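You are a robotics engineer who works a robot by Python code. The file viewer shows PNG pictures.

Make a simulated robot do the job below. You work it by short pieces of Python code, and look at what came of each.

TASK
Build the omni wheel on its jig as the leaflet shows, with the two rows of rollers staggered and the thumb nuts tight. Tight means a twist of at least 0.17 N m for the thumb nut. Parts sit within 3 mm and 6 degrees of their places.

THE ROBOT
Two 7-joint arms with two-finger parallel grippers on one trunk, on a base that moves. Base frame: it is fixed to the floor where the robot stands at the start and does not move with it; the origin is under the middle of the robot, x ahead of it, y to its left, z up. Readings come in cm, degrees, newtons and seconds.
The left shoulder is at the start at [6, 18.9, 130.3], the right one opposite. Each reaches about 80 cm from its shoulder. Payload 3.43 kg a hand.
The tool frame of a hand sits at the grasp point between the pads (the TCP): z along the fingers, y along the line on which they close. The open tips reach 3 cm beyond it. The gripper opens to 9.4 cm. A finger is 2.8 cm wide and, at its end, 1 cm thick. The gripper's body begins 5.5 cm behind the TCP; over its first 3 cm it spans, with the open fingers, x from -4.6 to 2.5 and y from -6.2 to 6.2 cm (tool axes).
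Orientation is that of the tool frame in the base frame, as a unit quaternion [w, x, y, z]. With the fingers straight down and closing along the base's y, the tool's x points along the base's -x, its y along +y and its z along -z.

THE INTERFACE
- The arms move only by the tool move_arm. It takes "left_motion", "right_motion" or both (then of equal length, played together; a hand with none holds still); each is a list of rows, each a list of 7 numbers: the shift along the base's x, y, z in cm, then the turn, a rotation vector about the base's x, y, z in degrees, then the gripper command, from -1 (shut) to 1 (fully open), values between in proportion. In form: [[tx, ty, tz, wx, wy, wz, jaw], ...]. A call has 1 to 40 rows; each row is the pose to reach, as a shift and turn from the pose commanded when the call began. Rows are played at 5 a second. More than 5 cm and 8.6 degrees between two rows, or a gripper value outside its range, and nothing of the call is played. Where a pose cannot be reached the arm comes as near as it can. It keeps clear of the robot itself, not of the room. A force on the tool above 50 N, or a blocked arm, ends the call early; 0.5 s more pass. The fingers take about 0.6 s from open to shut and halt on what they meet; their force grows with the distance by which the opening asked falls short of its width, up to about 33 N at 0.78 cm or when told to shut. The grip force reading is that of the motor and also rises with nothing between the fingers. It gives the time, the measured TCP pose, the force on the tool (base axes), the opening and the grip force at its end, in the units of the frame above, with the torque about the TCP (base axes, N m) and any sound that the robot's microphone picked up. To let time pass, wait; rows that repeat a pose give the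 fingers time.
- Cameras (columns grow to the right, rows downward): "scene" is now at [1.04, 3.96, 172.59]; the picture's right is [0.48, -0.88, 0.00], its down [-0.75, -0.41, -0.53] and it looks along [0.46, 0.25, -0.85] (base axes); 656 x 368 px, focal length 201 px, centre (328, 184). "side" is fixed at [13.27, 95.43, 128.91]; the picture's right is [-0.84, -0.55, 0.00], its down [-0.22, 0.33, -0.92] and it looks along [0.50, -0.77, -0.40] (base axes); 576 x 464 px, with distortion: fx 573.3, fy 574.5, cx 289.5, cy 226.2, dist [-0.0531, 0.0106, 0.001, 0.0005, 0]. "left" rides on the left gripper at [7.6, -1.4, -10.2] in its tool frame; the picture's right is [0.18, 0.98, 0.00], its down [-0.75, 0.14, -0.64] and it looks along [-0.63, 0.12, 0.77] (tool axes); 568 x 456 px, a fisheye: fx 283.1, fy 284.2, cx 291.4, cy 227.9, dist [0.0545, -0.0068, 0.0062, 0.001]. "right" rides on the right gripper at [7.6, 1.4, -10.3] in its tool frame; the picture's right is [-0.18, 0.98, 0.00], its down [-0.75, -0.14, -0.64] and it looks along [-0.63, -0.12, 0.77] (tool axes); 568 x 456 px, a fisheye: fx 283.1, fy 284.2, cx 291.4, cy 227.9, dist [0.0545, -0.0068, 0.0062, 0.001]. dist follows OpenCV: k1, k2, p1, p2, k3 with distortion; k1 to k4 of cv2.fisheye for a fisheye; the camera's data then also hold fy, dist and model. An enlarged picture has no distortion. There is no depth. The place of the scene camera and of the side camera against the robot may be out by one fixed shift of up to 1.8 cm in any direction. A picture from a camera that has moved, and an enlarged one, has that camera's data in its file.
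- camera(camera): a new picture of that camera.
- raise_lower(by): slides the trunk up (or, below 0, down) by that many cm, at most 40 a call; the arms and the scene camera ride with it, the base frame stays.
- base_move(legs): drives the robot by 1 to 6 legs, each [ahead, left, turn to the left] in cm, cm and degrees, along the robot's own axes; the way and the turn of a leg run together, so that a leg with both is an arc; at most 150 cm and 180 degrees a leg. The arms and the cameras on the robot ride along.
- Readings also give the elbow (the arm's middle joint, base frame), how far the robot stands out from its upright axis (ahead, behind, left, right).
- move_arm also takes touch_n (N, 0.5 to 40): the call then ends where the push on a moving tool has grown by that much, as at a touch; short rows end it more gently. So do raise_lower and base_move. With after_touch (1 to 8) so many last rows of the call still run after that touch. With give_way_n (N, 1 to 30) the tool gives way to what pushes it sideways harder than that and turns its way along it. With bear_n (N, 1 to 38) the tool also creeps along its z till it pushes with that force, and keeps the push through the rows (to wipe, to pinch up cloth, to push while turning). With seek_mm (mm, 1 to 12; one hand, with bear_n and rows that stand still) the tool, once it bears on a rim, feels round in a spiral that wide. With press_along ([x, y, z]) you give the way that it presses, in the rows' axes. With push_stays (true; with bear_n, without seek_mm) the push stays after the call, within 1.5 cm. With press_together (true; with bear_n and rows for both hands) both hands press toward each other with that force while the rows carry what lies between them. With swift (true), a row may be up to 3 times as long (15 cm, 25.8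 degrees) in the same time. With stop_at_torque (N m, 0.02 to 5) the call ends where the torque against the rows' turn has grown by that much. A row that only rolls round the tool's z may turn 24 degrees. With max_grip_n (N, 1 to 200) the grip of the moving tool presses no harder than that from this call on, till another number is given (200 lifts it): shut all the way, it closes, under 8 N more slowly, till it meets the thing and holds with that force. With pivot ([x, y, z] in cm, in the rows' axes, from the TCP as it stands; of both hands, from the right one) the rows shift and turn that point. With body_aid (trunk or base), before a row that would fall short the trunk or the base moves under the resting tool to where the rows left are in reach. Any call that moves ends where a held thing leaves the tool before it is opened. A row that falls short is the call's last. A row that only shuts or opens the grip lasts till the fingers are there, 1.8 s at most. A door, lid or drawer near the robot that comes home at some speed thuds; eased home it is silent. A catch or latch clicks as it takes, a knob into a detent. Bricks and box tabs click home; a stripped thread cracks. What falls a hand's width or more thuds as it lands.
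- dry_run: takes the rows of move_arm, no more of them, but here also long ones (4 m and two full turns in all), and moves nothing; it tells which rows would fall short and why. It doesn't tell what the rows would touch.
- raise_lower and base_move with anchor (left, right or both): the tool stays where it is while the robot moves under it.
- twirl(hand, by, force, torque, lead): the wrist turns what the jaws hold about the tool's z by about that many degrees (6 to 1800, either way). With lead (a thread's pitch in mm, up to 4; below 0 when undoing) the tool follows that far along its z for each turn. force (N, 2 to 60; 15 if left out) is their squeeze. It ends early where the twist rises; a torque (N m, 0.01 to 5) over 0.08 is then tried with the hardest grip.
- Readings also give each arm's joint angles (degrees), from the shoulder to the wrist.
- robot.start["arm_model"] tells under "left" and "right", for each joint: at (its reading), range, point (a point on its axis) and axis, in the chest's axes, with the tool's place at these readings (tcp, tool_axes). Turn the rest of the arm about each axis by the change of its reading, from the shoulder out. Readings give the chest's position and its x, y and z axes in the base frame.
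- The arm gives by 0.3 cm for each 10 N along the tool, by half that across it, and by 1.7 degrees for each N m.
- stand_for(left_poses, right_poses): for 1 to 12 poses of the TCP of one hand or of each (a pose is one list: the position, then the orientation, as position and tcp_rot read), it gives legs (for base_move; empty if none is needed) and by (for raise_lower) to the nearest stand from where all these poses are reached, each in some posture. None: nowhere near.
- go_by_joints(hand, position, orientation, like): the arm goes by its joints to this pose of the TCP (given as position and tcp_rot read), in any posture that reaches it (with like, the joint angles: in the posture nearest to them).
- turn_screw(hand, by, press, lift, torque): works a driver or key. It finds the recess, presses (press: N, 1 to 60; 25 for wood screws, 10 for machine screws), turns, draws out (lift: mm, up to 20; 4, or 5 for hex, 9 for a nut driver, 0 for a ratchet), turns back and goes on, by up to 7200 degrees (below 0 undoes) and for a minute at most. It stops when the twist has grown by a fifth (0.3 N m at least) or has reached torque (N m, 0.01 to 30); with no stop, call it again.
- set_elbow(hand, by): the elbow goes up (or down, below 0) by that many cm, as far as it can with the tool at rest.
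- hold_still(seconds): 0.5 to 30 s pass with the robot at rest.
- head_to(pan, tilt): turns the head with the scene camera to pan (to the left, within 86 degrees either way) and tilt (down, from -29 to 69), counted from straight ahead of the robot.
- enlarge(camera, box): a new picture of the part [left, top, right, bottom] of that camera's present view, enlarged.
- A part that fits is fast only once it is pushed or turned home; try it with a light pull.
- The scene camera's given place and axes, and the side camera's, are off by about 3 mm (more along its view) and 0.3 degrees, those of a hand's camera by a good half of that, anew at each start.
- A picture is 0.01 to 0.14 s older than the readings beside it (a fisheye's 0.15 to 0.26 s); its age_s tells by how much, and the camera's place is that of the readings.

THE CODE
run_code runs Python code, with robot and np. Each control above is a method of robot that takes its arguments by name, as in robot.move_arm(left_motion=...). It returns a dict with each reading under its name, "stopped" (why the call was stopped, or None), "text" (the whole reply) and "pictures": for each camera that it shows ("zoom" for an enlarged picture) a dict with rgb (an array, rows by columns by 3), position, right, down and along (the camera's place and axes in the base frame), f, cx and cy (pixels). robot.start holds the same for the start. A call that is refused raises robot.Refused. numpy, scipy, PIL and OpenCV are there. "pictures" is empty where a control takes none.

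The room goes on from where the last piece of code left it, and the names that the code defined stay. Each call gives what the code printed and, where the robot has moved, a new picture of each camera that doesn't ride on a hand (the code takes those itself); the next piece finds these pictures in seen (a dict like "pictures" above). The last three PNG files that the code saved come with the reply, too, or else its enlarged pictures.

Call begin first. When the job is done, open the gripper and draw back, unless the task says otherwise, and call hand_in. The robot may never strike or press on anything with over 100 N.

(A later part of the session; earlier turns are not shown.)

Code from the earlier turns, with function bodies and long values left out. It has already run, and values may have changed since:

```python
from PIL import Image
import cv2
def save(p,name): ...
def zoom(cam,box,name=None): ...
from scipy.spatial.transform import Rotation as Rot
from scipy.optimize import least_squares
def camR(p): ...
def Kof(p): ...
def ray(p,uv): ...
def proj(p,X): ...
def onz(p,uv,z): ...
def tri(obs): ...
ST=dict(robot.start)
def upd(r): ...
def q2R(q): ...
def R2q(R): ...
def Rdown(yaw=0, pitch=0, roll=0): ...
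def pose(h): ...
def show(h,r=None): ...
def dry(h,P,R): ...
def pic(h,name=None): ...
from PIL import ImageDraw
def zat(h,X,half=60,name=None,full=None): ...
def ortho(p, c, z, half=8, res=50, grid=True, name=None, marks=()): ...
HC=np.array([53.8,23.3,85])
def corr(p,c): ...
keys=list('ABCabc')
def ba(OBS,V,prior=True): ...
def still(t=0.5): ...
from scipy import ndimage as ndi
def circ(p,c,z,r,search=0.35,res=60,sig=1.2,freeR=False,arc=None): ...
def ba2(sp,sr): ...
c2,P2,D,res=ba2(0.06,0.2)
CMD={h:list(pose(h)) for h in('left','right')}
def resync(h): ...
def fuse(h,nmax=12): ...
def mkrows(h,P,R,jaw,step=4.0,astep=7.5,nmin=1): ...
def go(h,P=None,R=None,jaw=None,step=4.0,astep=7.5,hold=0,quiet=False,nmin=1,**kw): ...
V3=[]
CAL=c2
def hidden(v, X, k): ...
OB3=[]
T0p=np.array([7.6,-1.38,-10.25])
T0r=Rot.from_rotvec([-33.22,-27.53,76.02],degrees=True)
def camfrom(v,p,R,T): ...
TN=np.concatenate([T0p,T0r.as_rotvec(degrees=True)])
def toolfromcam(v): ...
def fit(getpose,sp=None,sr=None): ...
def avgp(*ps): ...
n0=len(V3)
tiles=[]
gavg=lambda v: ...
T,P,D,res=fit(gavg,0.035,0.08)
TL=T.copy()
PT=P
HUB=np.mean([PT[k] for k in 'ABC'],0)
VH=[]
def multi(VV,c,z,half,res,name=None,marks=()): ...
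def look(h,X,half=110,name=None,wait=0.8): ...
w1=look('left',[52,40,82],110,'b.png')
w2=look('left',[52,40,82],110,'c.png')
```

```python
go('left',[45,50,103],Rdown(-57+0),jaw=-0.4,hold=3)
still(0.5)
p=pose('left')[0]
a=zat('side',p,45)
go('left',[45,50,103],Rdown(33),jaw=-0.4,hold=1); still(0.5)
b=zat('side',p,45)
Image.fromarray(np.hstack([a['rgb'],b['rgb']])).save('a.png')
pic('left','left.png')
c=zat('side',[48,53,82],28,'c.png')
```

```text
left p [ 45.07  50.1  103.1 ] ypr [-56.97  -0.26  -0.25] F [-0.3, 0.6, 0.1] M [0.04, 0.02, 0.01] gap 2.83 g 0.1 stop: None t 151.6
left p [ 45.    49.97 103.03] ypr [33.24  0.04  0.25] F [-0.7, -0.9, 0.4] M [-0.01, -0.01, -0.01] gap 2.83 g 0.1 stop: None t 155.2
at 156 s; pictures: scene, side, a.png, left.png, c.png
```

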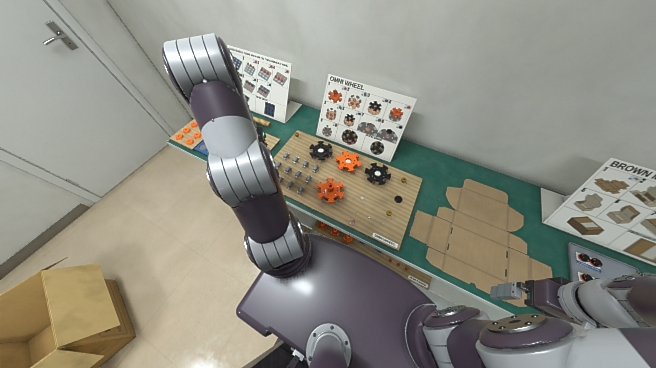

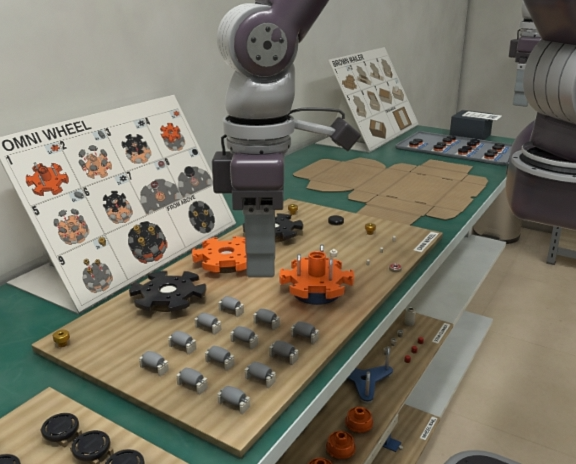

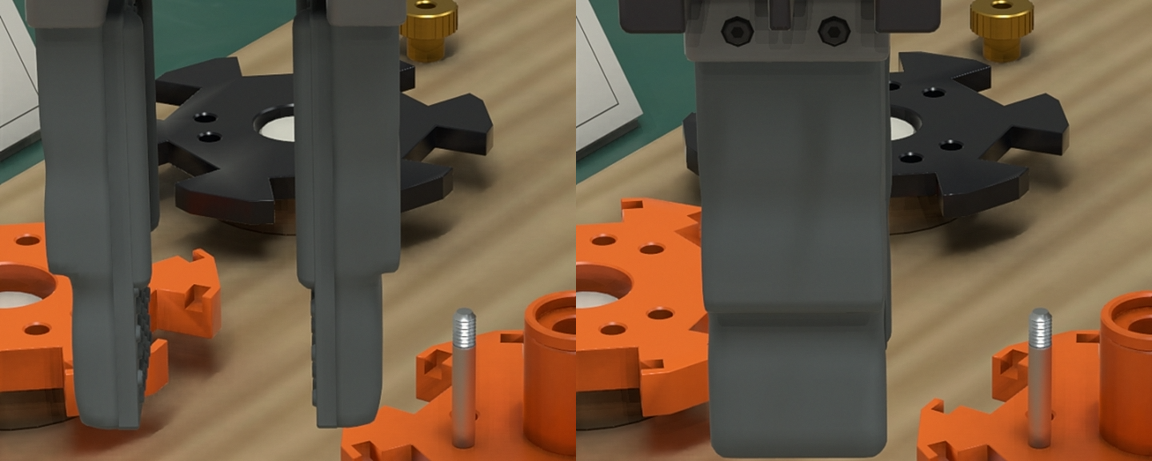

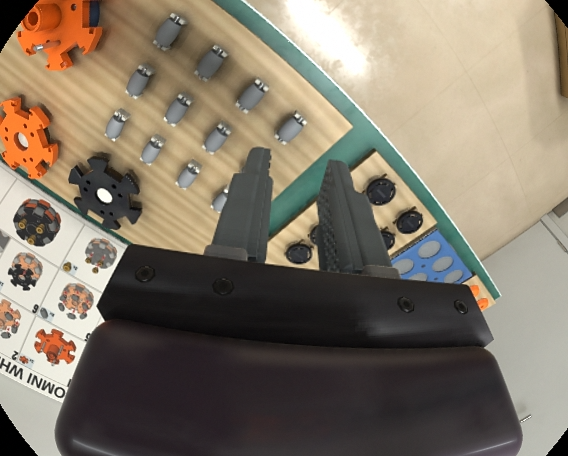

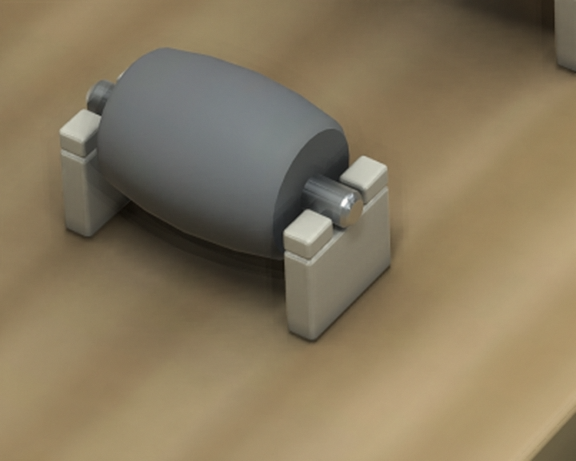

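```python
print(tri([(w1,(142,173)),(w2,(389,180))]),tri([(w1,(180,181)),(w2,(379,220))]))
print(tri([(w1,(138,301)),(w2,(284,158))]),tri([(w1,(172,307)),(w2,(277,199))]))
WR=[w1,w2]
for P,yaw in [([54,48,96],0),([58,44,96],0),([61,48,96],0),([61,38,96],0),([54,50,96],90),([58,50,96],90)]:
    go('left',P,Rdown(yaw),jaw=1,hold=1,quiet=True)
    WR.append(look('left',np.array(P)+[-2*(yaw==0),-2*(yaw==90),-14],120))
ims=[ortho(w,[54,44.5],82.6,11,28) for w in WR[2:]]
Image.fromarray(np.vstack([np.hstack(ims[:3]),np.hstack(ims[3:])])).save('a.png')
```

```text
(array([49.729, 35.087, 82.733]), [0.030110653702244732, 0.030110653702227055]) (array([49.703, 36.202, 82.785]), [0.03911350003369528, 0.03911350003368974])
(array([53.059, 35.107, 82.814]), [0.036569094452021965, 0.03656909445202673]) (array([53.04 , 36.217, 82.761]), [0.03959208493562367, 0.039592084935615064])
at 169 s; pictures: scene, side, a.png
```

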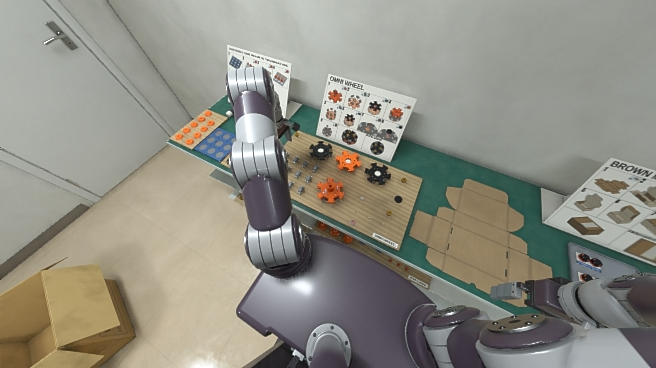

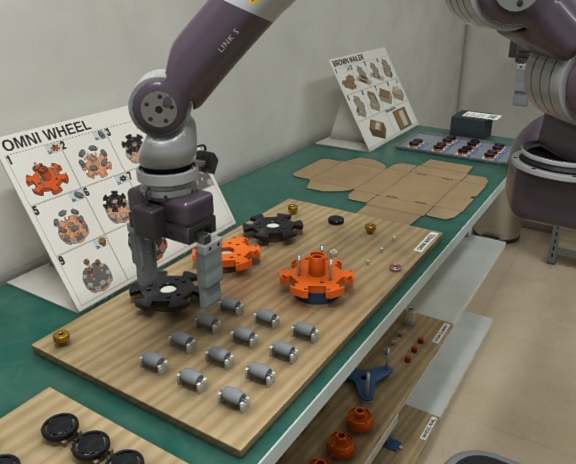

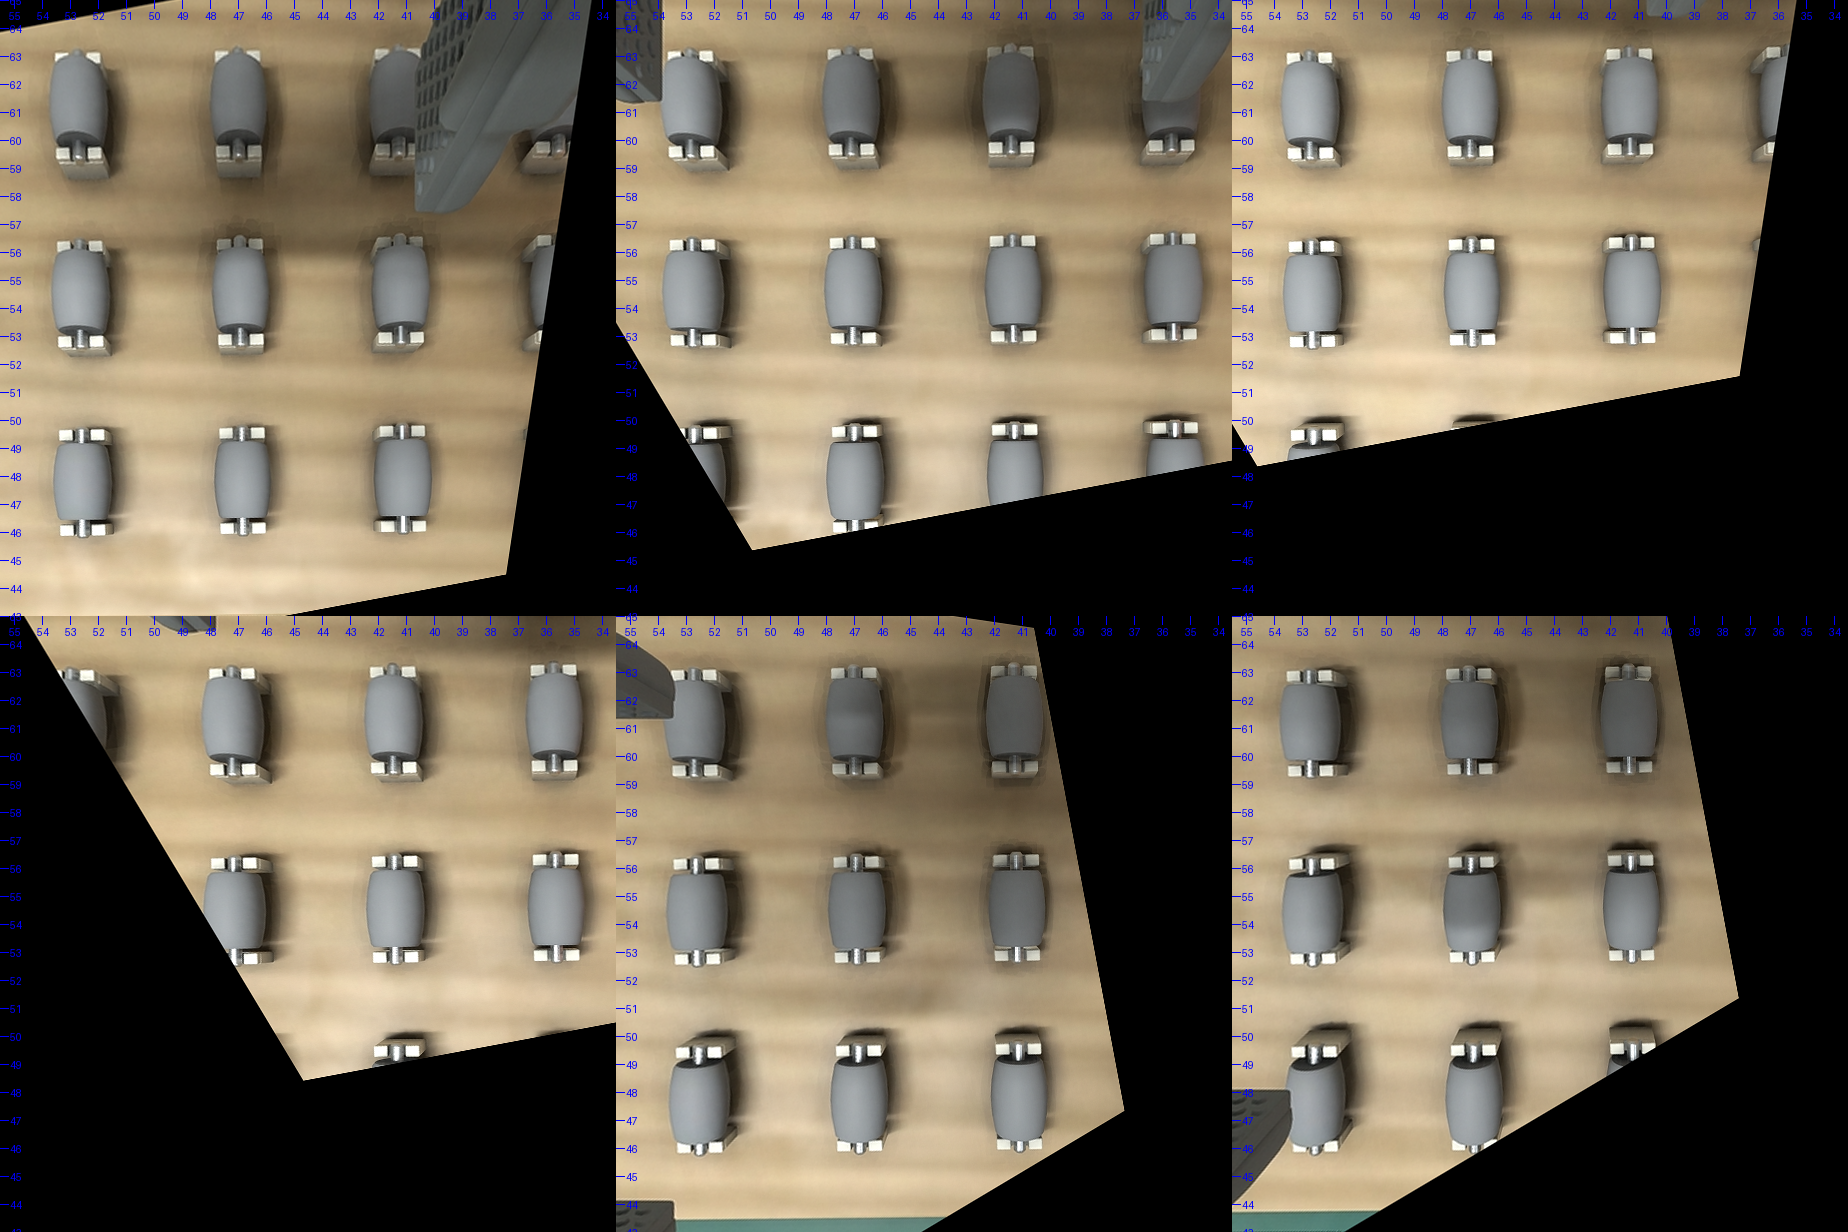

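```python
def rz(a): a=np.radians(a); return np.array([[np.cos(a),-np.sin(a)],[np.sin(a),np.cos(a)]])
def gridpts(x):
    return {(i,j):np.array([x[0],x[1]])+rz(x[4])@[i*x[2],j*x[3]] for i in range(3) for j in range(4)}
G=[48.04,35.63,6.7,5.7,0.7]
obs=[]
for wi,w in enumerate(WR):
    for (i,j),c in gridpts(G).items():
        for sx in(-1,1):
            for sy in(-1,1):
                X=np.array([*(c+rz(.7)@[sx*1.68,sy*0.555]),82.78]); uv=proj(w,X)
                if uv.min()<15 or uv.max()>553: continue
                im=ortho(w,X,X[2],0.4,50,grid=False).astype(float).min(2)
                m=im>0.5*(im.max()+np.median(im))+0.1*(im.max()-np.median(im)); lab,n=ndi.label(ndi.binary_opening(m,iterations=3))
                l=lab[20,20]
                if l==0: continue
                a=(lab==l).sum()/2500
                if not 0.12<a<0.21: continue
                cy,cx=ndi.center_of_mass(lab==l)
                obs.append((wi,i,j,sx,sy,proj(w,X+[-(cy-19.5)/50,-(cx-19.5)/50,0])))
def f(x):
    g=gridpts(x)
    return np.concatenate([proj(WR[wi],[*(g[i,j]+rz(x[4])@[sx*x[6],sy*x[7]]),x[5]])-uv for wi,i,j,sx,sy,uv in obs])
o=least_squares(f,G+[82.78,1.68,.555],loss='soft_l1'); print(len(obs),o.x,o.fun.std())
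RG=gridpts(o.x); RA=o.x[4]
for k,v in RG.items(): print(k,v)
# best view of each roller
tiles=[]
for i in (2,1,0):
    row=[]
    for j in (3,2,1,0):
        X=np.array([*RG[i,j],82.7]); best=None
        for w in WR:
            uv=proj(w,X)
            if uv.min()<45 or uv.max()>523: continue
            sc=abs(w['position'][0]-X[0])+0.2*abs(w['position'][1]-X[1])
            if best is None or sc<best[0]: best=(sc,w)
        row.append(ortho(best[1],X,82.7,2.25,60,marks=[X,X+[1.3,0,0],X-[1.3,0,0],X+[0,1,0],X-[0,1,0]]))
    tiles.append(np.hstack(row))
Image.fromarray(np.vstack(tiles)).save('a.png')
```

```text
143 [48.048 35.61   6.63   5.628  0.714 82.996  1.682  0.559] 1.4052167804781674
(0, 0) [48.048 35.61 ]
(0, 1) [47.978 41.238]
(0, 2) [47.908 46.866]
(0, 3) [47.837 52.494]
(1, 0) [54.678 35.692]
(1, 1) [54.607 41.32 ]
(1, 2) [54.537 46.948]
(1, 3) [54.467 52.576]
(2, 0) [61.307 35.775]
(2, 1) [61.237 41.403]
(2, 2) [61.167 47.031]
(2, 3) [61.097 52.659]
at 169 s; pictures: a.png
```

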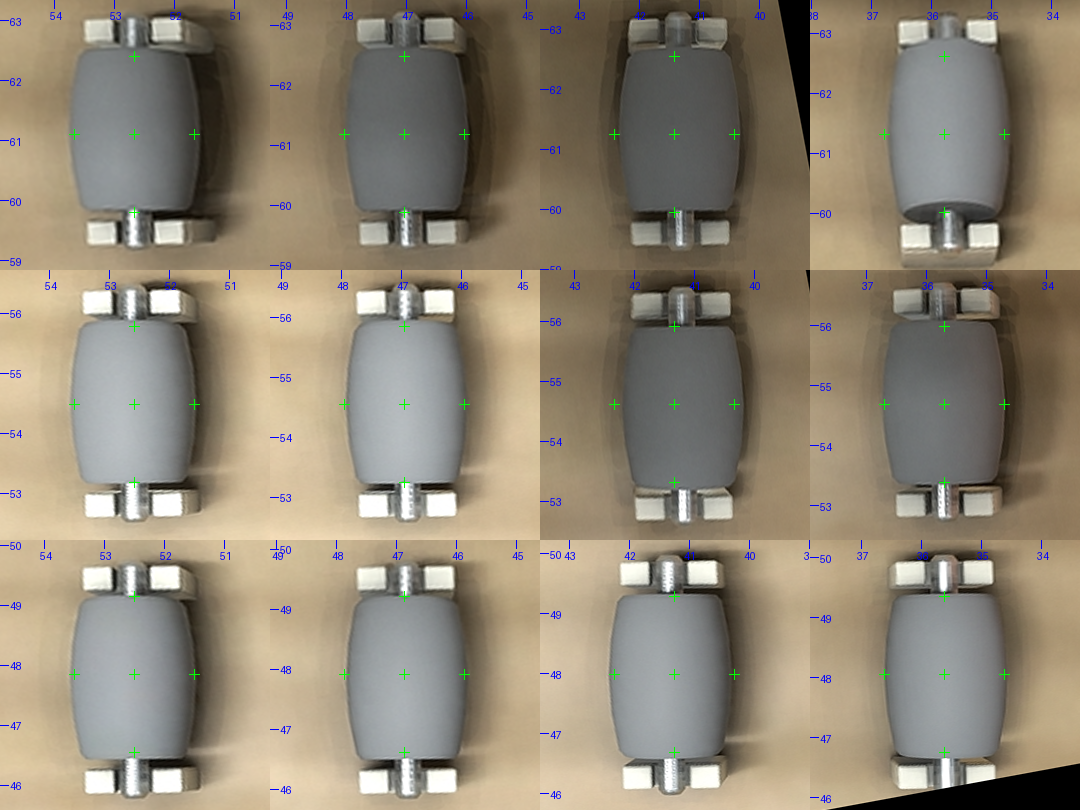

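```python
def plane(p,O,ex,ey,w,h,res=100,ticks=True):
    # image right = ex, up = ey, centred on O
    gx=(np.arange(int(w*res))+.5)/res-w/2; gy=h/2-(np.arange(int(h*res))+.5)/res
    X=np.array(O)+gx[None,:,None]*np.array(ex)+gy[:,None,None]*np.array(ey)
    uv=proj(p,X.reshape(-1,3)).reshape(len(gy),len(gx),2).astype(np.float32)
    im=cv2.remap(p['rgb'],uv[...,0],uv[...,1],cv2.INTER_CUBIC)
    if ticks:
        for k in np.arange(-10,10.1,0.5):
            y=int((h/2-k)*res); x=int((w/2+k)*res)
            cv2.line(im,(0,y),(14 if k%1==0 else 7,y),(0,0,255),1); cv2.line(im,(x,0),(x,14 if k%1==0 else 7),(0,0,255),1)
    return im
def er(phi): return np.array([np.cos(np.radians(phi)),np.sin(np.radians(phi)),0])
Z=np.array([0,0,1.])
H0=np.array([HUB[0],HUB[1],0]); A0=0.72
cands=[]
for vi,v in enumerate(VH):
    for k in range(6):
        for sg in(1,-1):
            phi=A0+60*k; O=H0+5.0*er(phi)+sg*1.415*er(phi+90)+85.05*Z
            d=v['position']-O; uv=proj(v,O)
            if uv.min()<30 or uv.max()>530: continue
            cands.append((-(d@(-sg*er(phi+90)))/np.linalg.norm(d),vi,phi,sg,O))
cands.sort(key=lambda c:c[0])
ims=[plane(VH[vi],O,er(phi),Z,3,3) for _,vi,phi,sg,O in cands[:8]]
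Image.fromarray(np.vstack([np.hstack(ims[:4]),np.hstack(ims[4:])])).save('a.png')
def Rplace(phi,t,sg):
    z=-np.cos(np.radians(t))*Z-np.sin(np.radians(t))*er(phi); y=sg*(np.cos(np.radians(t))*er(phi)-np.sin(np.radians(t))*Z)
    return Rot.from_matrix(np.stack([np.cross(y,z),y,z],1))
go('left',[53,25,98],Rdown(0),quiet=True)
for t in (25,35):
  for k in range(12):
    phi=A0+30*k
    for sg in (1,-1):
        yaw=(phi-90*sg+180)%360-180
        if abs(yaw)>125: continue
        R=Rplace(phi,t,sg); P=H0+5.22*er(phi)+(85+2*(k%2))*Z-R.apply([0,0,2.7])
        print(t,round(phi),sg,round(yaw),dry('left',P,R)[:230].replace('\n',' '))
```

```text
25 1 1 -89 left hand would fall short: row 12 (row 12: joint 6 at its end (1 is at the shoulder); short by 0.6 cm and 4.0 degrees; the last pose is in reach with the trunk moved by 5.0 cm; with body_aid the robot looks for a place from which
25 1 -1 91 left hand would fall short: row 12 (row 12: joint 6 at its end (1 is at the shoulder); short by 0.4 cm and 3.0 degrees; the last pose is in reach with the trunk moved by 5.0 cm; with body_aid the robot looks for a place from which
25 31 1 -59 every row is in reach
25 31 -1 121 every row is in reach
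25 61 1 -29 every row is in reach
25 91 1 1 every row is in reach
25 121 1 31 every row is in reach
25 151 1 61 every row is in reach
25 151 -1 -119 every row is in reach
25 181 1 91 every row is in reach
25 181 -1 -89 left hand would fall short: row 9, 10, 11, 12 (row 9: joint 2 at its end (1 is at the shoulder); short by 0.9 cm and 7.0 degrees; another posture of the arm reaches the last pose; with body_aid the robot looks for a place from whi
25 211 1 121 every row is in reach
25 211 -1 -59 every row is in reach
25 241 -1 -29 every row is in reach
25 271 -1 1 every row is in reach
25 301 -1 31 every row is in reach
25 331 1 -119 every row is in reach
25 331 -1 61 every row is in reach
35 1 1 -89 left hand would fall short: row 9, 10, 11, 12 (row 9: joint 6 at its end (1 is at the shoulder); short by 1.0 cm and 7.0 degrees; no clear posture reaches the last pose from here; it does with the base 10.0 cm ahead and 0.0 to the
35 1 -1 91 left hand would fall short: row 9, 10, 11, 12 (row 9: joint 6 at its end (1 is at the shoulder); short by 0.8 cm and 5.0 degrees; no clear posture reaches the last pose from here; it does with the base 10.0 cm ahead and 0.0 to the
35 31 1 -59 left hand would fall short: row 7, 8, 9 (row 7: joint 6 at its end (1 is at the shoulder); short by 0.5 cm and 3.0 degrees; no clear posture reaches the last pose from here; it does with the base 10.0 cm ahead and 0.0 to the left;
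35 31 -1 121 left hand would fall short: row 11, 12, 13, 14, 15, 16 (row 11: joint 6 at its end (1 is at the shoulder); short by 0.7 cm and 8.0 degrees; no clear posture reaches the last pose from here; it does with the base 10.0 cm ahead and 
35 61 1 -29 left hand would fall short: row 6 (row 6: joint 6 at its end (1 is at the shoulder); short by 1.0 cm and 4.0 degrees; another posture of the arm reaches the last pose; with body_aid the robot looks for a place from which the rows 
35 91 1 1 every row is in reach
35 121 1 31 every row is in reach
35 151 1 61 every row is in reach
35 151 -1 -119 every row is in reach
35 181 1 91 every row is in reach
35 181 -1 -89 left hand would fall short: row 9, 10, 11, 12 (row 9: joint 2, 5 at its end (1 is at the shoulder); short by 0.9 cm and 6.0 degrees; another posture of the arm reaches the last pose; with body_aid the robot looks for a place from 
35 211 1 121 left hand would fall short: row 10, 11, 12, 13, 14, 15, 16 (row 10: joint 2, 5 at its end (1 is at the shoulder); short by 0.7 cm and 6.0 degrees; another posture of the arm reaches the last pose; with body_aid the robot looks for
35 211 -1 -59 every row is in reach
35 241 -1 -29 every row is in reach
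35 271 -1 1 every row is in reach
35 301 -1 31 every row is in reach
35 331 1 -119 left hand would fall short: row 11, 12, 13, 14, 15, 16 (row 11: joint 6 at its end (1 is at the shoulder); short by 0.4 cm and 4.0 degrees; no clear posture reaches the last pose from here; it does with the base 10.0 cm ahead and 
35 331 -1 61 left hand would fall short: row 8, 9 (row 8: joint 6 at its end (1 is at the shoulder); short by 1.0 cm and 6.0 degrees; no clear posture reaches the last pose from here; it does with the base 10.0 cm ahead and 0.0 to the left; it
at 173 s; pictures: scene, side, a.png
```

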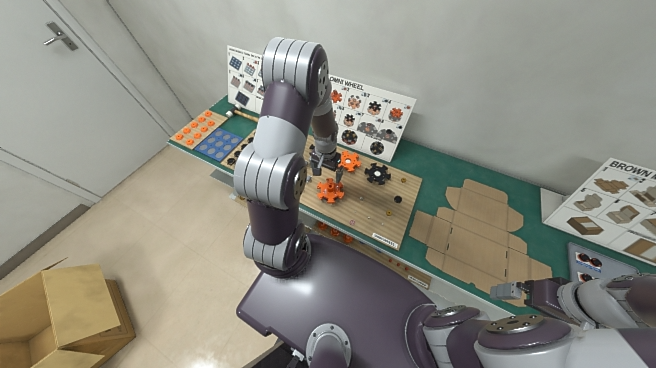

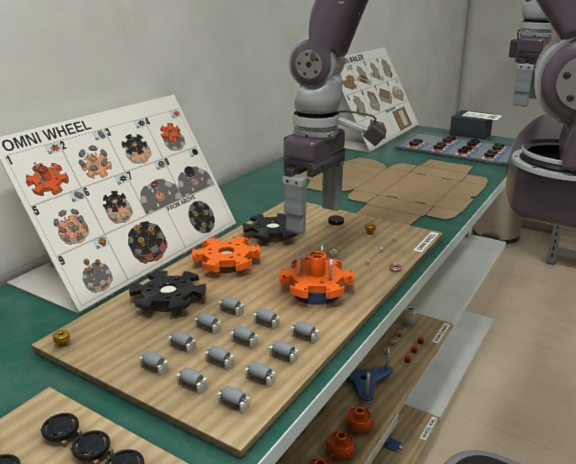

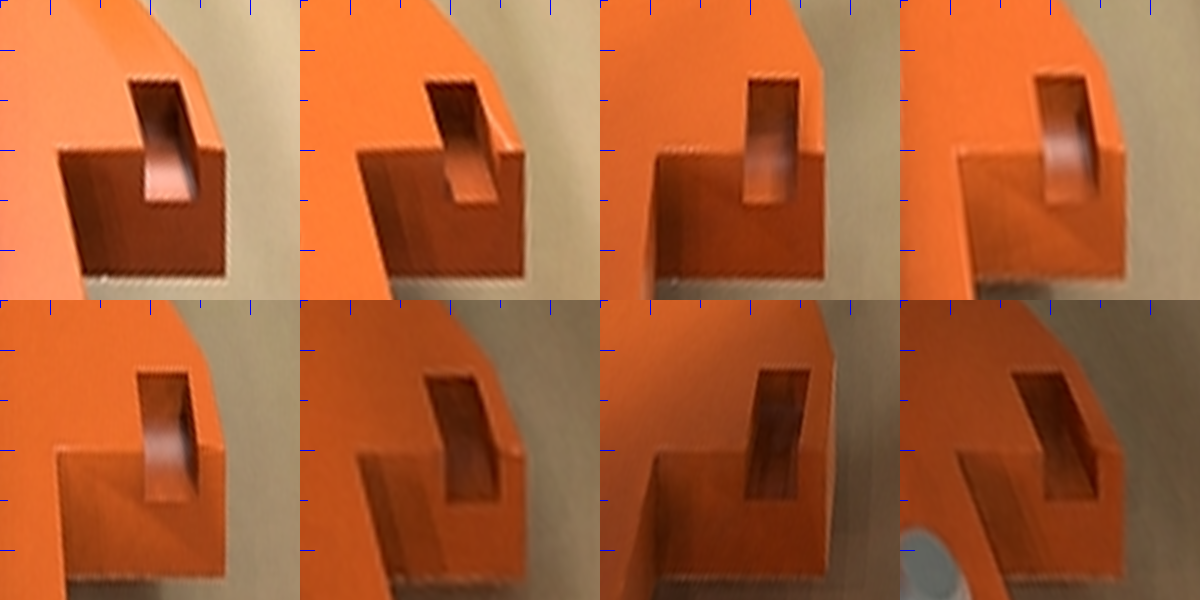

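```python
def trunk(by):
    r=upd(robot.raise_lower(by=by)); still(0.5); resync('left'); resync('right'); print('chest',ST['chest position'],r['stopped'])
trunk(5)
for t,phi,sg in [(22,.7,1),(22,.7,-1),(32,30.7,1),(32,60.7,1),(32,150.7,1),(32,180.7,1),(32,270.7,-1),(32,300.7,-1),(22,330.7,-1),(22,210.7,-1)]:
    R=Rplace(phi,t,sg); P=H0+5.22*er(phi)+(85+2*(round(phi/30)%2))*Z-R.apply([0,0,2.7])
    print(t,round(phi),sg,dry('left',P,R)[:250].replace('\n',' '))
print(dry('left',[61.1,52.7,85.5],Rdown()))
def J(gap): return float(np.clip(gap/4.72-1,-1,1))
ZR=82.87
c=np.array([*RG[0,0],ZR])
go('left',c+[0,0,9],Rdown(RA),jaw=J(3.4),hold=1); still(.5); fuse('left')
go('left',c+[0,0,5],Rdown(RA),hold=1); w=look('left',c,60,'a.png')
go('left',c+[0,0,2.65],Rdown(RA),step=1,hold=1,touch_n=4); w2=look('left',c,50,'b.png')
zat('side',c+[0,0,1],35,'c.png');
```

```text
chest [14.3, -0.1, 123.73] None
22 1 1 every row is in reach
22 1 -1 every row is in reach
32 31 1 left hand would fall short: row 8, 9 (row 8: joint 6 at its end (1 is at the shoulder); short by 0.7 cm and 3.0 degrees; no clear posture reaches the last pose from here; it does with the base 10.0 cm ahead and 0.0 to the left; it does with the tool 
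32 61 1 every row is in reach
32 151 1 every row is in reach
32 181 1 left hand would fall short: row 12 (row 12: joint 3, 5 at its end (1 is at the shoulder); short by 0.5 cm and 3.0 degrees; another posture of the arm reaches the last pose; with body_aid the robot looks for a place from which the rows are in reach)
32 271 -1 every row is in reach
32 301 -1 every row is in reach
22 331 -1 every row is in reach
22 211 -1 every row is in reach
every row is in reach
left p [48.06 35.69 91.92] ypr [0.92 0.23 0.35] F [0.5, -0.4, 0.8] M [0.03, -0.01, -0.01] gap 3.39 g 0.1 stop: None t 175.9
left p [48.12 35.63 87.93] ypr [ 1.03 -0.11 -0.  ] F [-0.8, 0.5, -0.1] M [0.02, 0.01, -0.03] gap 3.39 g 0.0 stop: None t 177.3
left p [47.94 35.48 85.54] ypr [1.03 0.   0.  ] F [0.2, 0.2, -0.2] M [0.01, 0.01, 0.0] gap 3.39 g 0.1 stop: None t 179.7
at 181 s; pictures: scene, side, a.png, b.png, c.png
```

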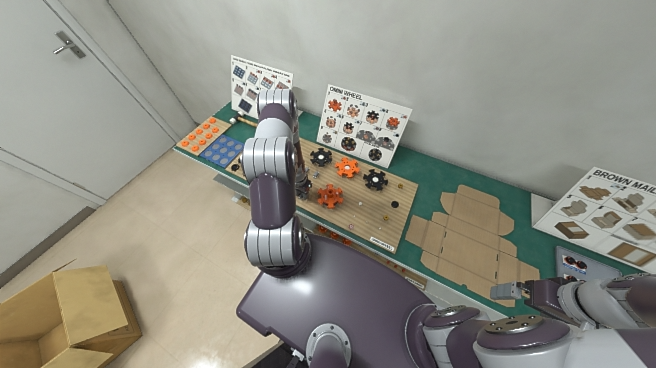

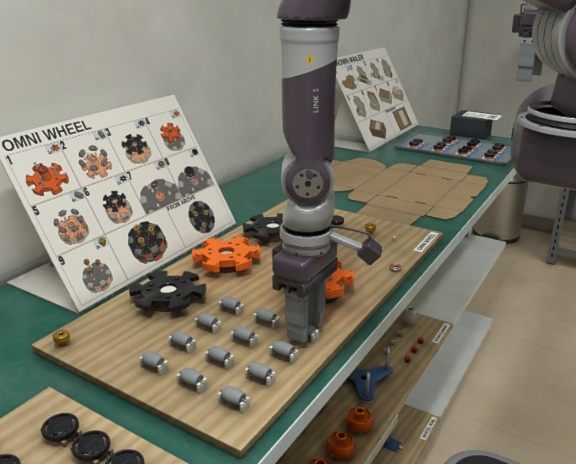

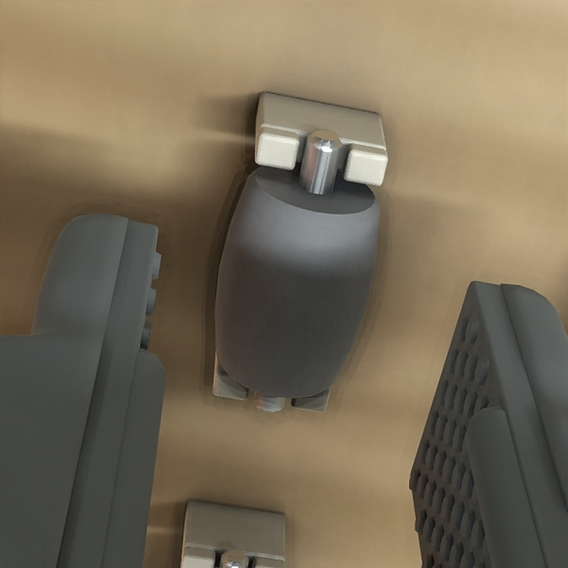

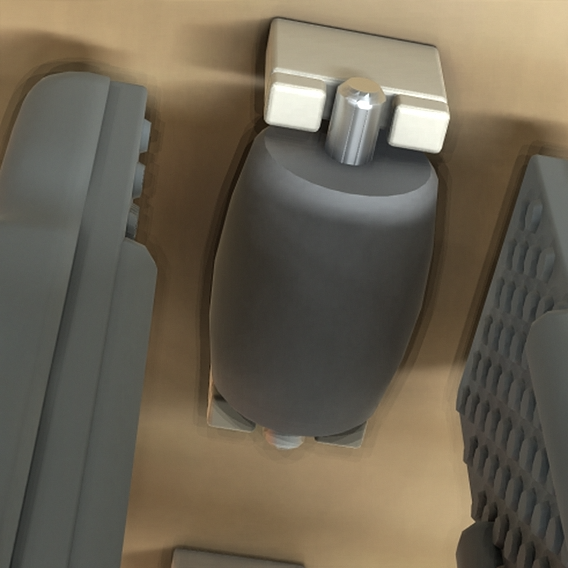

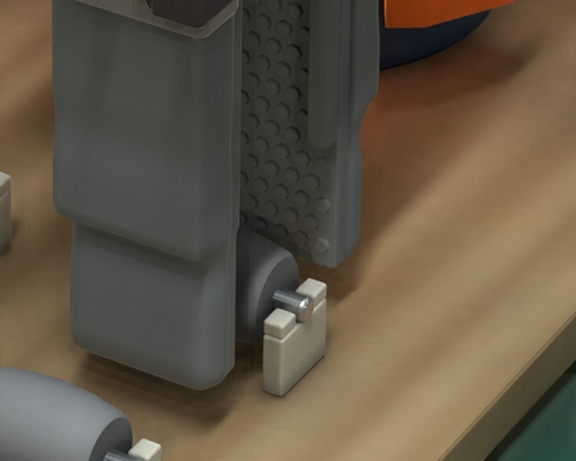

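```python
def toolcam(v):
    return camfrom(v,np.zeros(3),Rot.identity(),TL)
def draw(v,polys,im=None,col=(0,255,0)):
    im=v['rgb'].copy() if im is None else im
    for P in polys:
        uv=proj(v,np.array(P,float).reshape(-1,3))
        cv2.polylines(im,[np.round(uv*16).astype(np.int32)],False,col,1,cv2.LINE_AA,4)
    return im
def ring(c,ax,r,n=48):
    ax=np.array(ax,float); a=np.cross(ax,[0.3,0.5,0.8]); a/=np.linalg.norm(a); b=np.cross(ax,a)
    th=np.linspace(0,2*np.pi,n)[:,None]; return np.array(c)+r*(np.cos(th)*a+np.sin(th)*b)
def rollermodel(c,ax):
    c=np.array(c,float);ax=np.array(ax,float)
    return [ring(c+1.3*ax,ax,0.8),ring(c-1.3*ax,ax,0.8),ring(c,ax,1.0),ring(c+1.9*ax,ax,0.12),ring(c+1.82*ax,ax,0.2),ring(c-1.82*ax,ax,0.2),ring(c+1.3*ax,ax,0.2)]
tc=toolcam(w2); g=1.695
im=draw(tc,[[[1.4,s*g,0],[1.4,s*g,3],[-1.4,s*g,3],[-1.4,s*g,0]] for s in(1,-1)]+[[[1.4,s*g,3],[1.4,s*(g+1),3],[1.4,s*(g+1),1]] for s in(1,-1)])
im=draw(w2,rollermodel(c,-er(RA)),im,(255,0,0))
Image.fromarray(np.hstack([im,cv2.resize(plane(tc,[0,g,2],[1,0,0],[0,0,-1],4,4,142),(568,568))])).save('a.png')
print(w2['R'].inv().apply(c-w2['P']))
```

```text
[-0.052  0.044  2.651]
at 181 s; pictures: a.png
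```

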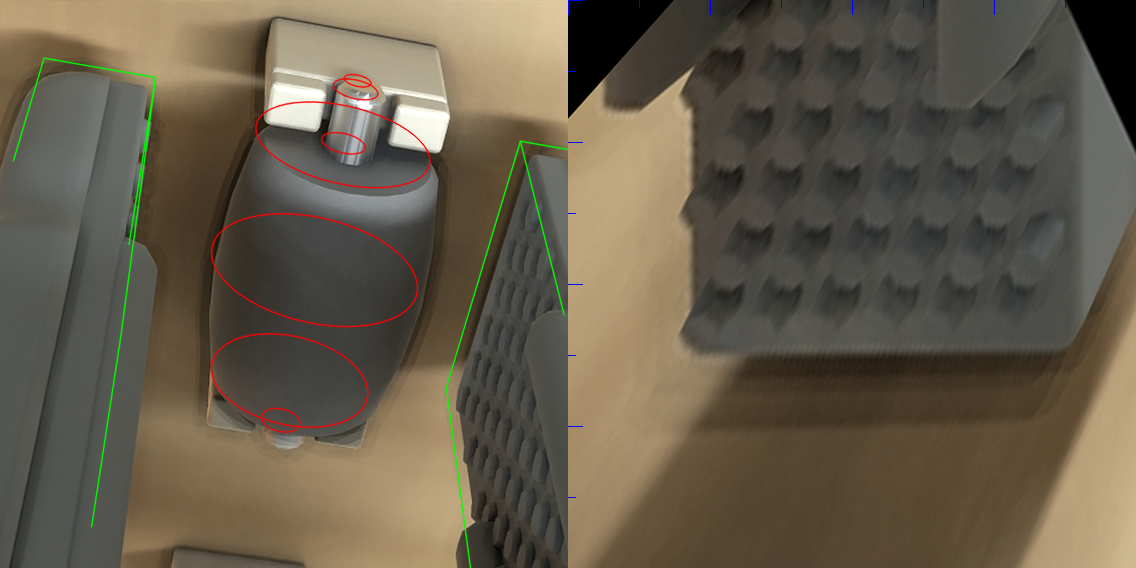

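```python
go('left',None,None,jaw=-1,hold=2,max_grip_n=8)
still(.6); show('left')
g1=look('left',c,50,wait=0)
go('left',c+[0,0,5],None,step=1,hold=1)
go('left',[45,50,103],Rdown(-57),hold=1); 
p=CMD['left'][0]
g2=look('left',p-[0,0,2.6],50)
a=zat('side',p-[0,0,2.6],30)
go('left',[45,50,103],Rdown(-40),hold=1); still(.5)
b=zat('side',p-[0,0,2.6],30)
Image.fromarray(np.hstack([g1['rgb'],g2['rgb']])).save('b.png')
Image.fromarray(np.hstack([a['rgb'],b['rgb']])).save('a.png')
```

```text
left p [48.07 35.43 85.43] ypr [ 0.57  0.34 -0.23] F [0.8, 0.5, 0.9] M [0.01, -0.02, -0.03] gap 1.88 g 7.6 stop: None t 182.3
left p [48.07 35.43 85.43] ypr [ 0.57  0.34 -0.23] F [-0.4, 0.7, -1.0] M [0.01, 0.02, 0.01] gap 1.88 g 8.0 stop: None t 182.9
left p [47.96 35.65 87.77] ypr [ 0.57  0.34 -0.23] F [-0.2, -0.5, -0.2] M [-0.02, 0.02, -0.01] gap 1.88 g 7.7 stop: None t 184.2
left p [ 44.93  50.08 102.89] ypr [-57.23  -0.16  -0.05] F [0.6, 1.2, -0.6] M [0.01, 0.0, 0.02] gap 1.88 g 7.8 stop: None t 186.8
left p [ 44.95  50.01 102.96] ypr [-40.13   0.14  -0.29] F [0.7, 0.6, -0.2] M [-0.02, 0.0, -0.01] gap 1.88 g 7.8 stop: None t 188.6
at 189 s; pictures: scene, side, b.png, a.png
```

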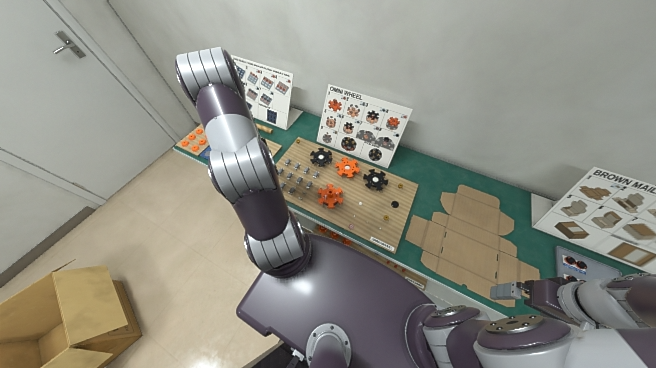

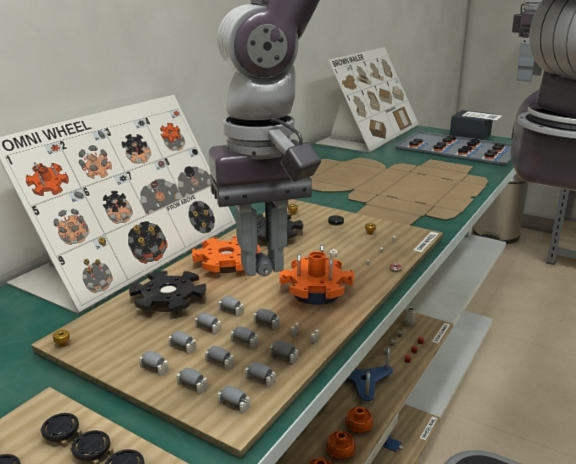

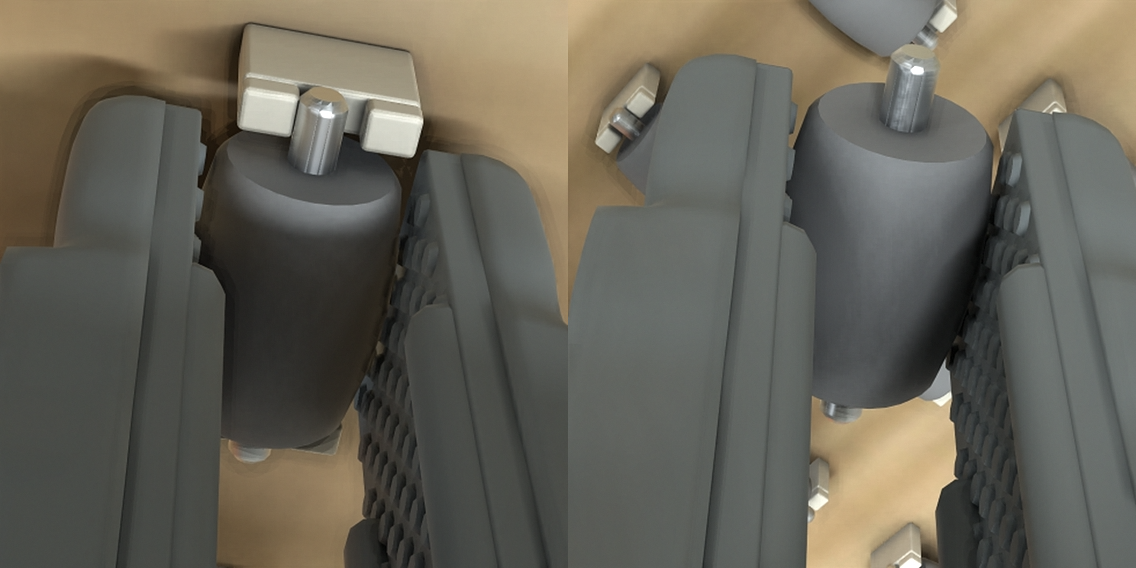

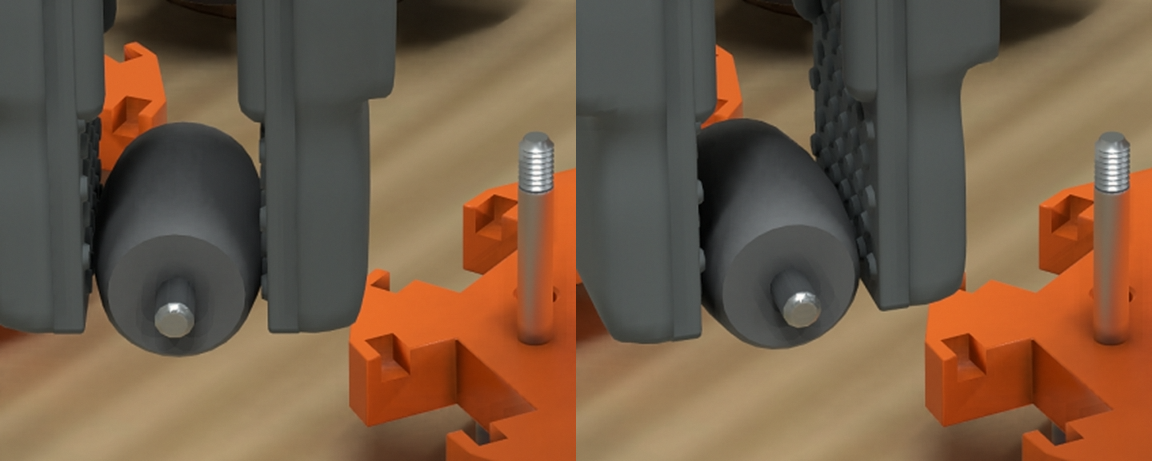

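```python
def sample(im,uv):
    return np.stack([ndi.map_coordinates(im[...,k],[uv[...,1],uv[...,0]],order=1,mode='nearest') for k in range(im.shape[2])],-1)
def edgefit(views,model,x0,prior,searches=(8,4,2.5),ok=None,minmag=3.0,sig=0.9):
    """views: list of cams; model(x,vi)->(cam,P,T) points and tangents; prior: sigmas"""
    x0=np.array(x0,float); x=x0.copy(); prior=np.array(prior,float)
    ims=[ndi.gaussian_filter(v['rgb'].astype(np.float32),(sig,sig,0)) for v in views]
    for S in searches:
        data=[]
        for vi,v in enumerate(views):
            cam,P,Tn=model(x,vi); uv=proj(cam,P); t=proj(cam,P+0.01*Tn)-uv; t/=np.linalg.norm(t,axis=1,keepdims=True)+1e-12
            n=np.stack([-t[:,1],t[:,0]],1); s=np.arange(-S-1,S+1.01,0.5)
            prof=np.mean([sample(ims[vi],uv[:,None]+s[None,:,None]*n[:,None]+k*t[:,None]) for k in(-1.5,0,1.5)],0)
            g=np.linalg.norm(prof[:,2:]-prof[:,:-2],axis=-1); ss=s[1:-1]
            j=(np.sqrt(g)*np.exp(-0.5*(ss/(1.2*S))**2)).argmax(1)
            for _ in range(3):
                j=np.clip(j,1,len(ss)-2); ii=np.arange(len(j)); j=j+np.argmax(np.stack([g[ii,j-1],g[ii,j],g[ii,j+1]],1),1)-1
            good=(j>0)&(j<len(ss)-1); j=np.clip(j,1,len(ss)-2)
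            a,b,c_=g[ii,j-1],g[ii,j],g[ii,j+1]; off=ss[j]+0.25*(a-c_)/np.minimum(a-2*b+c_,-1e-6)
            good&=(b>minmag)&(b>=a)&(b>=c_)&(uv.min(1)>S+3)&(uv[:,0]<v['rgb'].shape[1]-S-3)&(uv[:,1]<v['rgb'].shape[0]-S-3)
            off=np.where(good,off,0); E=uv+off[:,None]*n
            if ok is not None: good&=ok(sample(ims[vi],E-3*n),sample(ims[vi],E+3*n),P,vi)
            data.append((good,E,n))
        def f(y):
            r=[]
            for vi,(good,E,n) in enumerate(data):
                cam,P,_=model(y,vi); r.append(((proj(cam,P[good])-E[good])*n[good]).sum(1) if good.any() else np.zeros(0))
            r=np.concatenate(r); sc=max(0.6,S/4)
            return np.concatenate([np.sign(r)*sc*np.sqrt(np.log1p((r/sc)**2))/1.5,(y-x0)/prior])
        o=least_squares(f,x,x_scale=prior,max_nfev=15); x=o.x
    rr=[]
    for vi,(good,E,n) in enumerate(data):
        cam,P,_=model(x,vi); rr.append(((proj(cam,P[good])-E[good])*n[good]).sum(1) if good.any() else np.zeros(0))
    rr=np.concatenate(rr)
    return x,dict(n=len(rr),inl=int((abs(rr)<1).sum()),med=round(float(np.median(abs(rr))),2) if len(rr) else None)
def dots(v,P,im=None,col=(0,255,0)):
    im=v['rgb'].copy() if im is None else im
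    for u in proj(v,P):
        if 0<=u[0]<im.shape[1]-1 and 0<=u[1]<im.shape[0]-1: cv2.circle(im,(int(round(u[0]*16)),int(round(u[1]*16))),12,col,-1,cv2.LINE_AA,4)
    return im
def segs(pts,ds=0.09,m=0.07):
    P=[];Tn=[]
    for a,b in zip(pts[:-1],pts[1:]):
        a=np.array(a,float);b=np.array(b,float);L=np.linalg.norm(b-a);n=max(2,int((L-2*m)/ds))
        for s_ in np.linspace(m,L-m,n): P.append(a+(b-a)*s_/L);Tn.append((b-a)/L)
    return np.array(P),np.array(Tn)
def outline(dims,pockets=True,fixn=None):
    hw,ri,p0,p1,pl,rt,lt=dims
    def poly(hw,ri,p0,p1,pl,rt,lt):
        half=[(ri,hw),(p0,hw),(p0,pl),(p1,pl),(p1,hw),(rt,hw),(rt,lt)] if pockets else [(ri,hw),(rt,hw),(rt,lt)]
        one=[(a,-b) for a,b in half[::-1]]+half
        return np.array([rz(60*k)@p for k in range(6) for p in one]+[one[0]])
    ref=poly(1.415,4.05,4.96,5.48,2.03,5.73,2.15); pts=poly(*dims); P=[];Tn=[]
    for i in range(len(ref)-1):
        L=np.linalg.norm(ref[i+1]-ref[i]); n=max(1,int((L-.16)/0.1)); s_=(np.linspace(.08,L-.08,n) if n>1 else np.array([L/2]))/L
        P.append(pts[i]+s_[:,None]*(pts[i+1]-pts[i])); Tn.append(np.tile((ref[i+1]-ref[i])/L,(n,1)))
    P=np.vstack(P);Tn=np.vstack(Tn)
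    return np.c_[P,np.zeros(len(P))],np.c_[Tn,np.zeros(len(P))]
def isor(c): return (c[:,0]>1.45*c[:,1])&(c[:,0]>1.7*c[:,2])&(c[:,0]>50)
okor=lambda a,b,P,vi:isor(a)|isor(b)
def m(x,vi):
    P,Tn=outline(x[4:]); R=Rot.from_euler('z',x[3],degrees=True); return VH[vi],R.apply(P)+x[:3],R.apply(Tn)
x,info=edgefit(VH,m,[HUB[0],HUB[1],85.05,A0,1.415,4.05,4.96,5.48,2.03,5.73,2.15],[.2,.2,.2,1]+[.1]*7,searches=(4,2.5),ok=okor)
print(x,info); DIMS=x[4:].copy(); HP=x[:4].copy()
im1=dots(VH[5],m(x,5)[1])
def rollerpts(x,cam):
    c=x[:3]; R=Rot.from_euler('zy',x[3:5],degrees=True); ax=R.apply([1,0,0]); e1=R.apply([0,1,0]); e2=R.apply([0,0,1])
    r_end,r_mid,hl,al=x[5:9]; P=[];Tn=[]
    def arc(cx,r,a0,a1,n):
        for th in np.radians(np.linspace(a0,a1,n)): P.append(c+cx*ax+r*(np.cos(th)*e1+np.sin(th)*e2)); Tn.append(-np.sin(th)*e1+np.cos(th)*e2)
    arc(hl,r_end,130,410,70); arc(-hl,r_end,-110,-55,14); arc(hl,0.2,-160,-20,12); arc(-al+.06,0.2,-150,-40,8); arc(al-.06,0.2,30,150,8)
    d=np.array(cam['position'])-c; d=d-(d@ax)*ax; d/=np.linalg.norm(d); sd=np.cross(ax,d)
    for s_ in np.linspace(hl+.1,al-.15,6):
        for sg in(1,-1): P.append(c+s_*ax+sg*0.2*sd);Tn.append(ax)
    return np.array(P),np.array(Tn)
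tc=toolcam(g2)
def mr(x,vi): return (tc,*rollerpts(x,tc))
x,info=edgefit([g2],mr,[0,0,2.56,0,0,.78,.98,1.3,1.9],[.3,.1,.02,3,.5,.05,.01,.05,.05],searches=(14,8,4,2.5),minmag=1.5); print(x,info)
Image.fromarray(np.hstack([im1,dots(tc,mr(x,0)[1])])).save('a.png')
```

```text
[53.232 23.474 85.005  0.731  1.417  4.059  4.955  5.49   2.036  5.739  2.109] {'n': 13875, 'inl': 12891, 'med': 0.28}
[-0.138  0.039  2.556 -0.21  -0.798  0.765  0.98   1.322  1.983] {'n': 119, 'inl': 97, 'med': 0.28}
at 189 s; pictures: a.png
```

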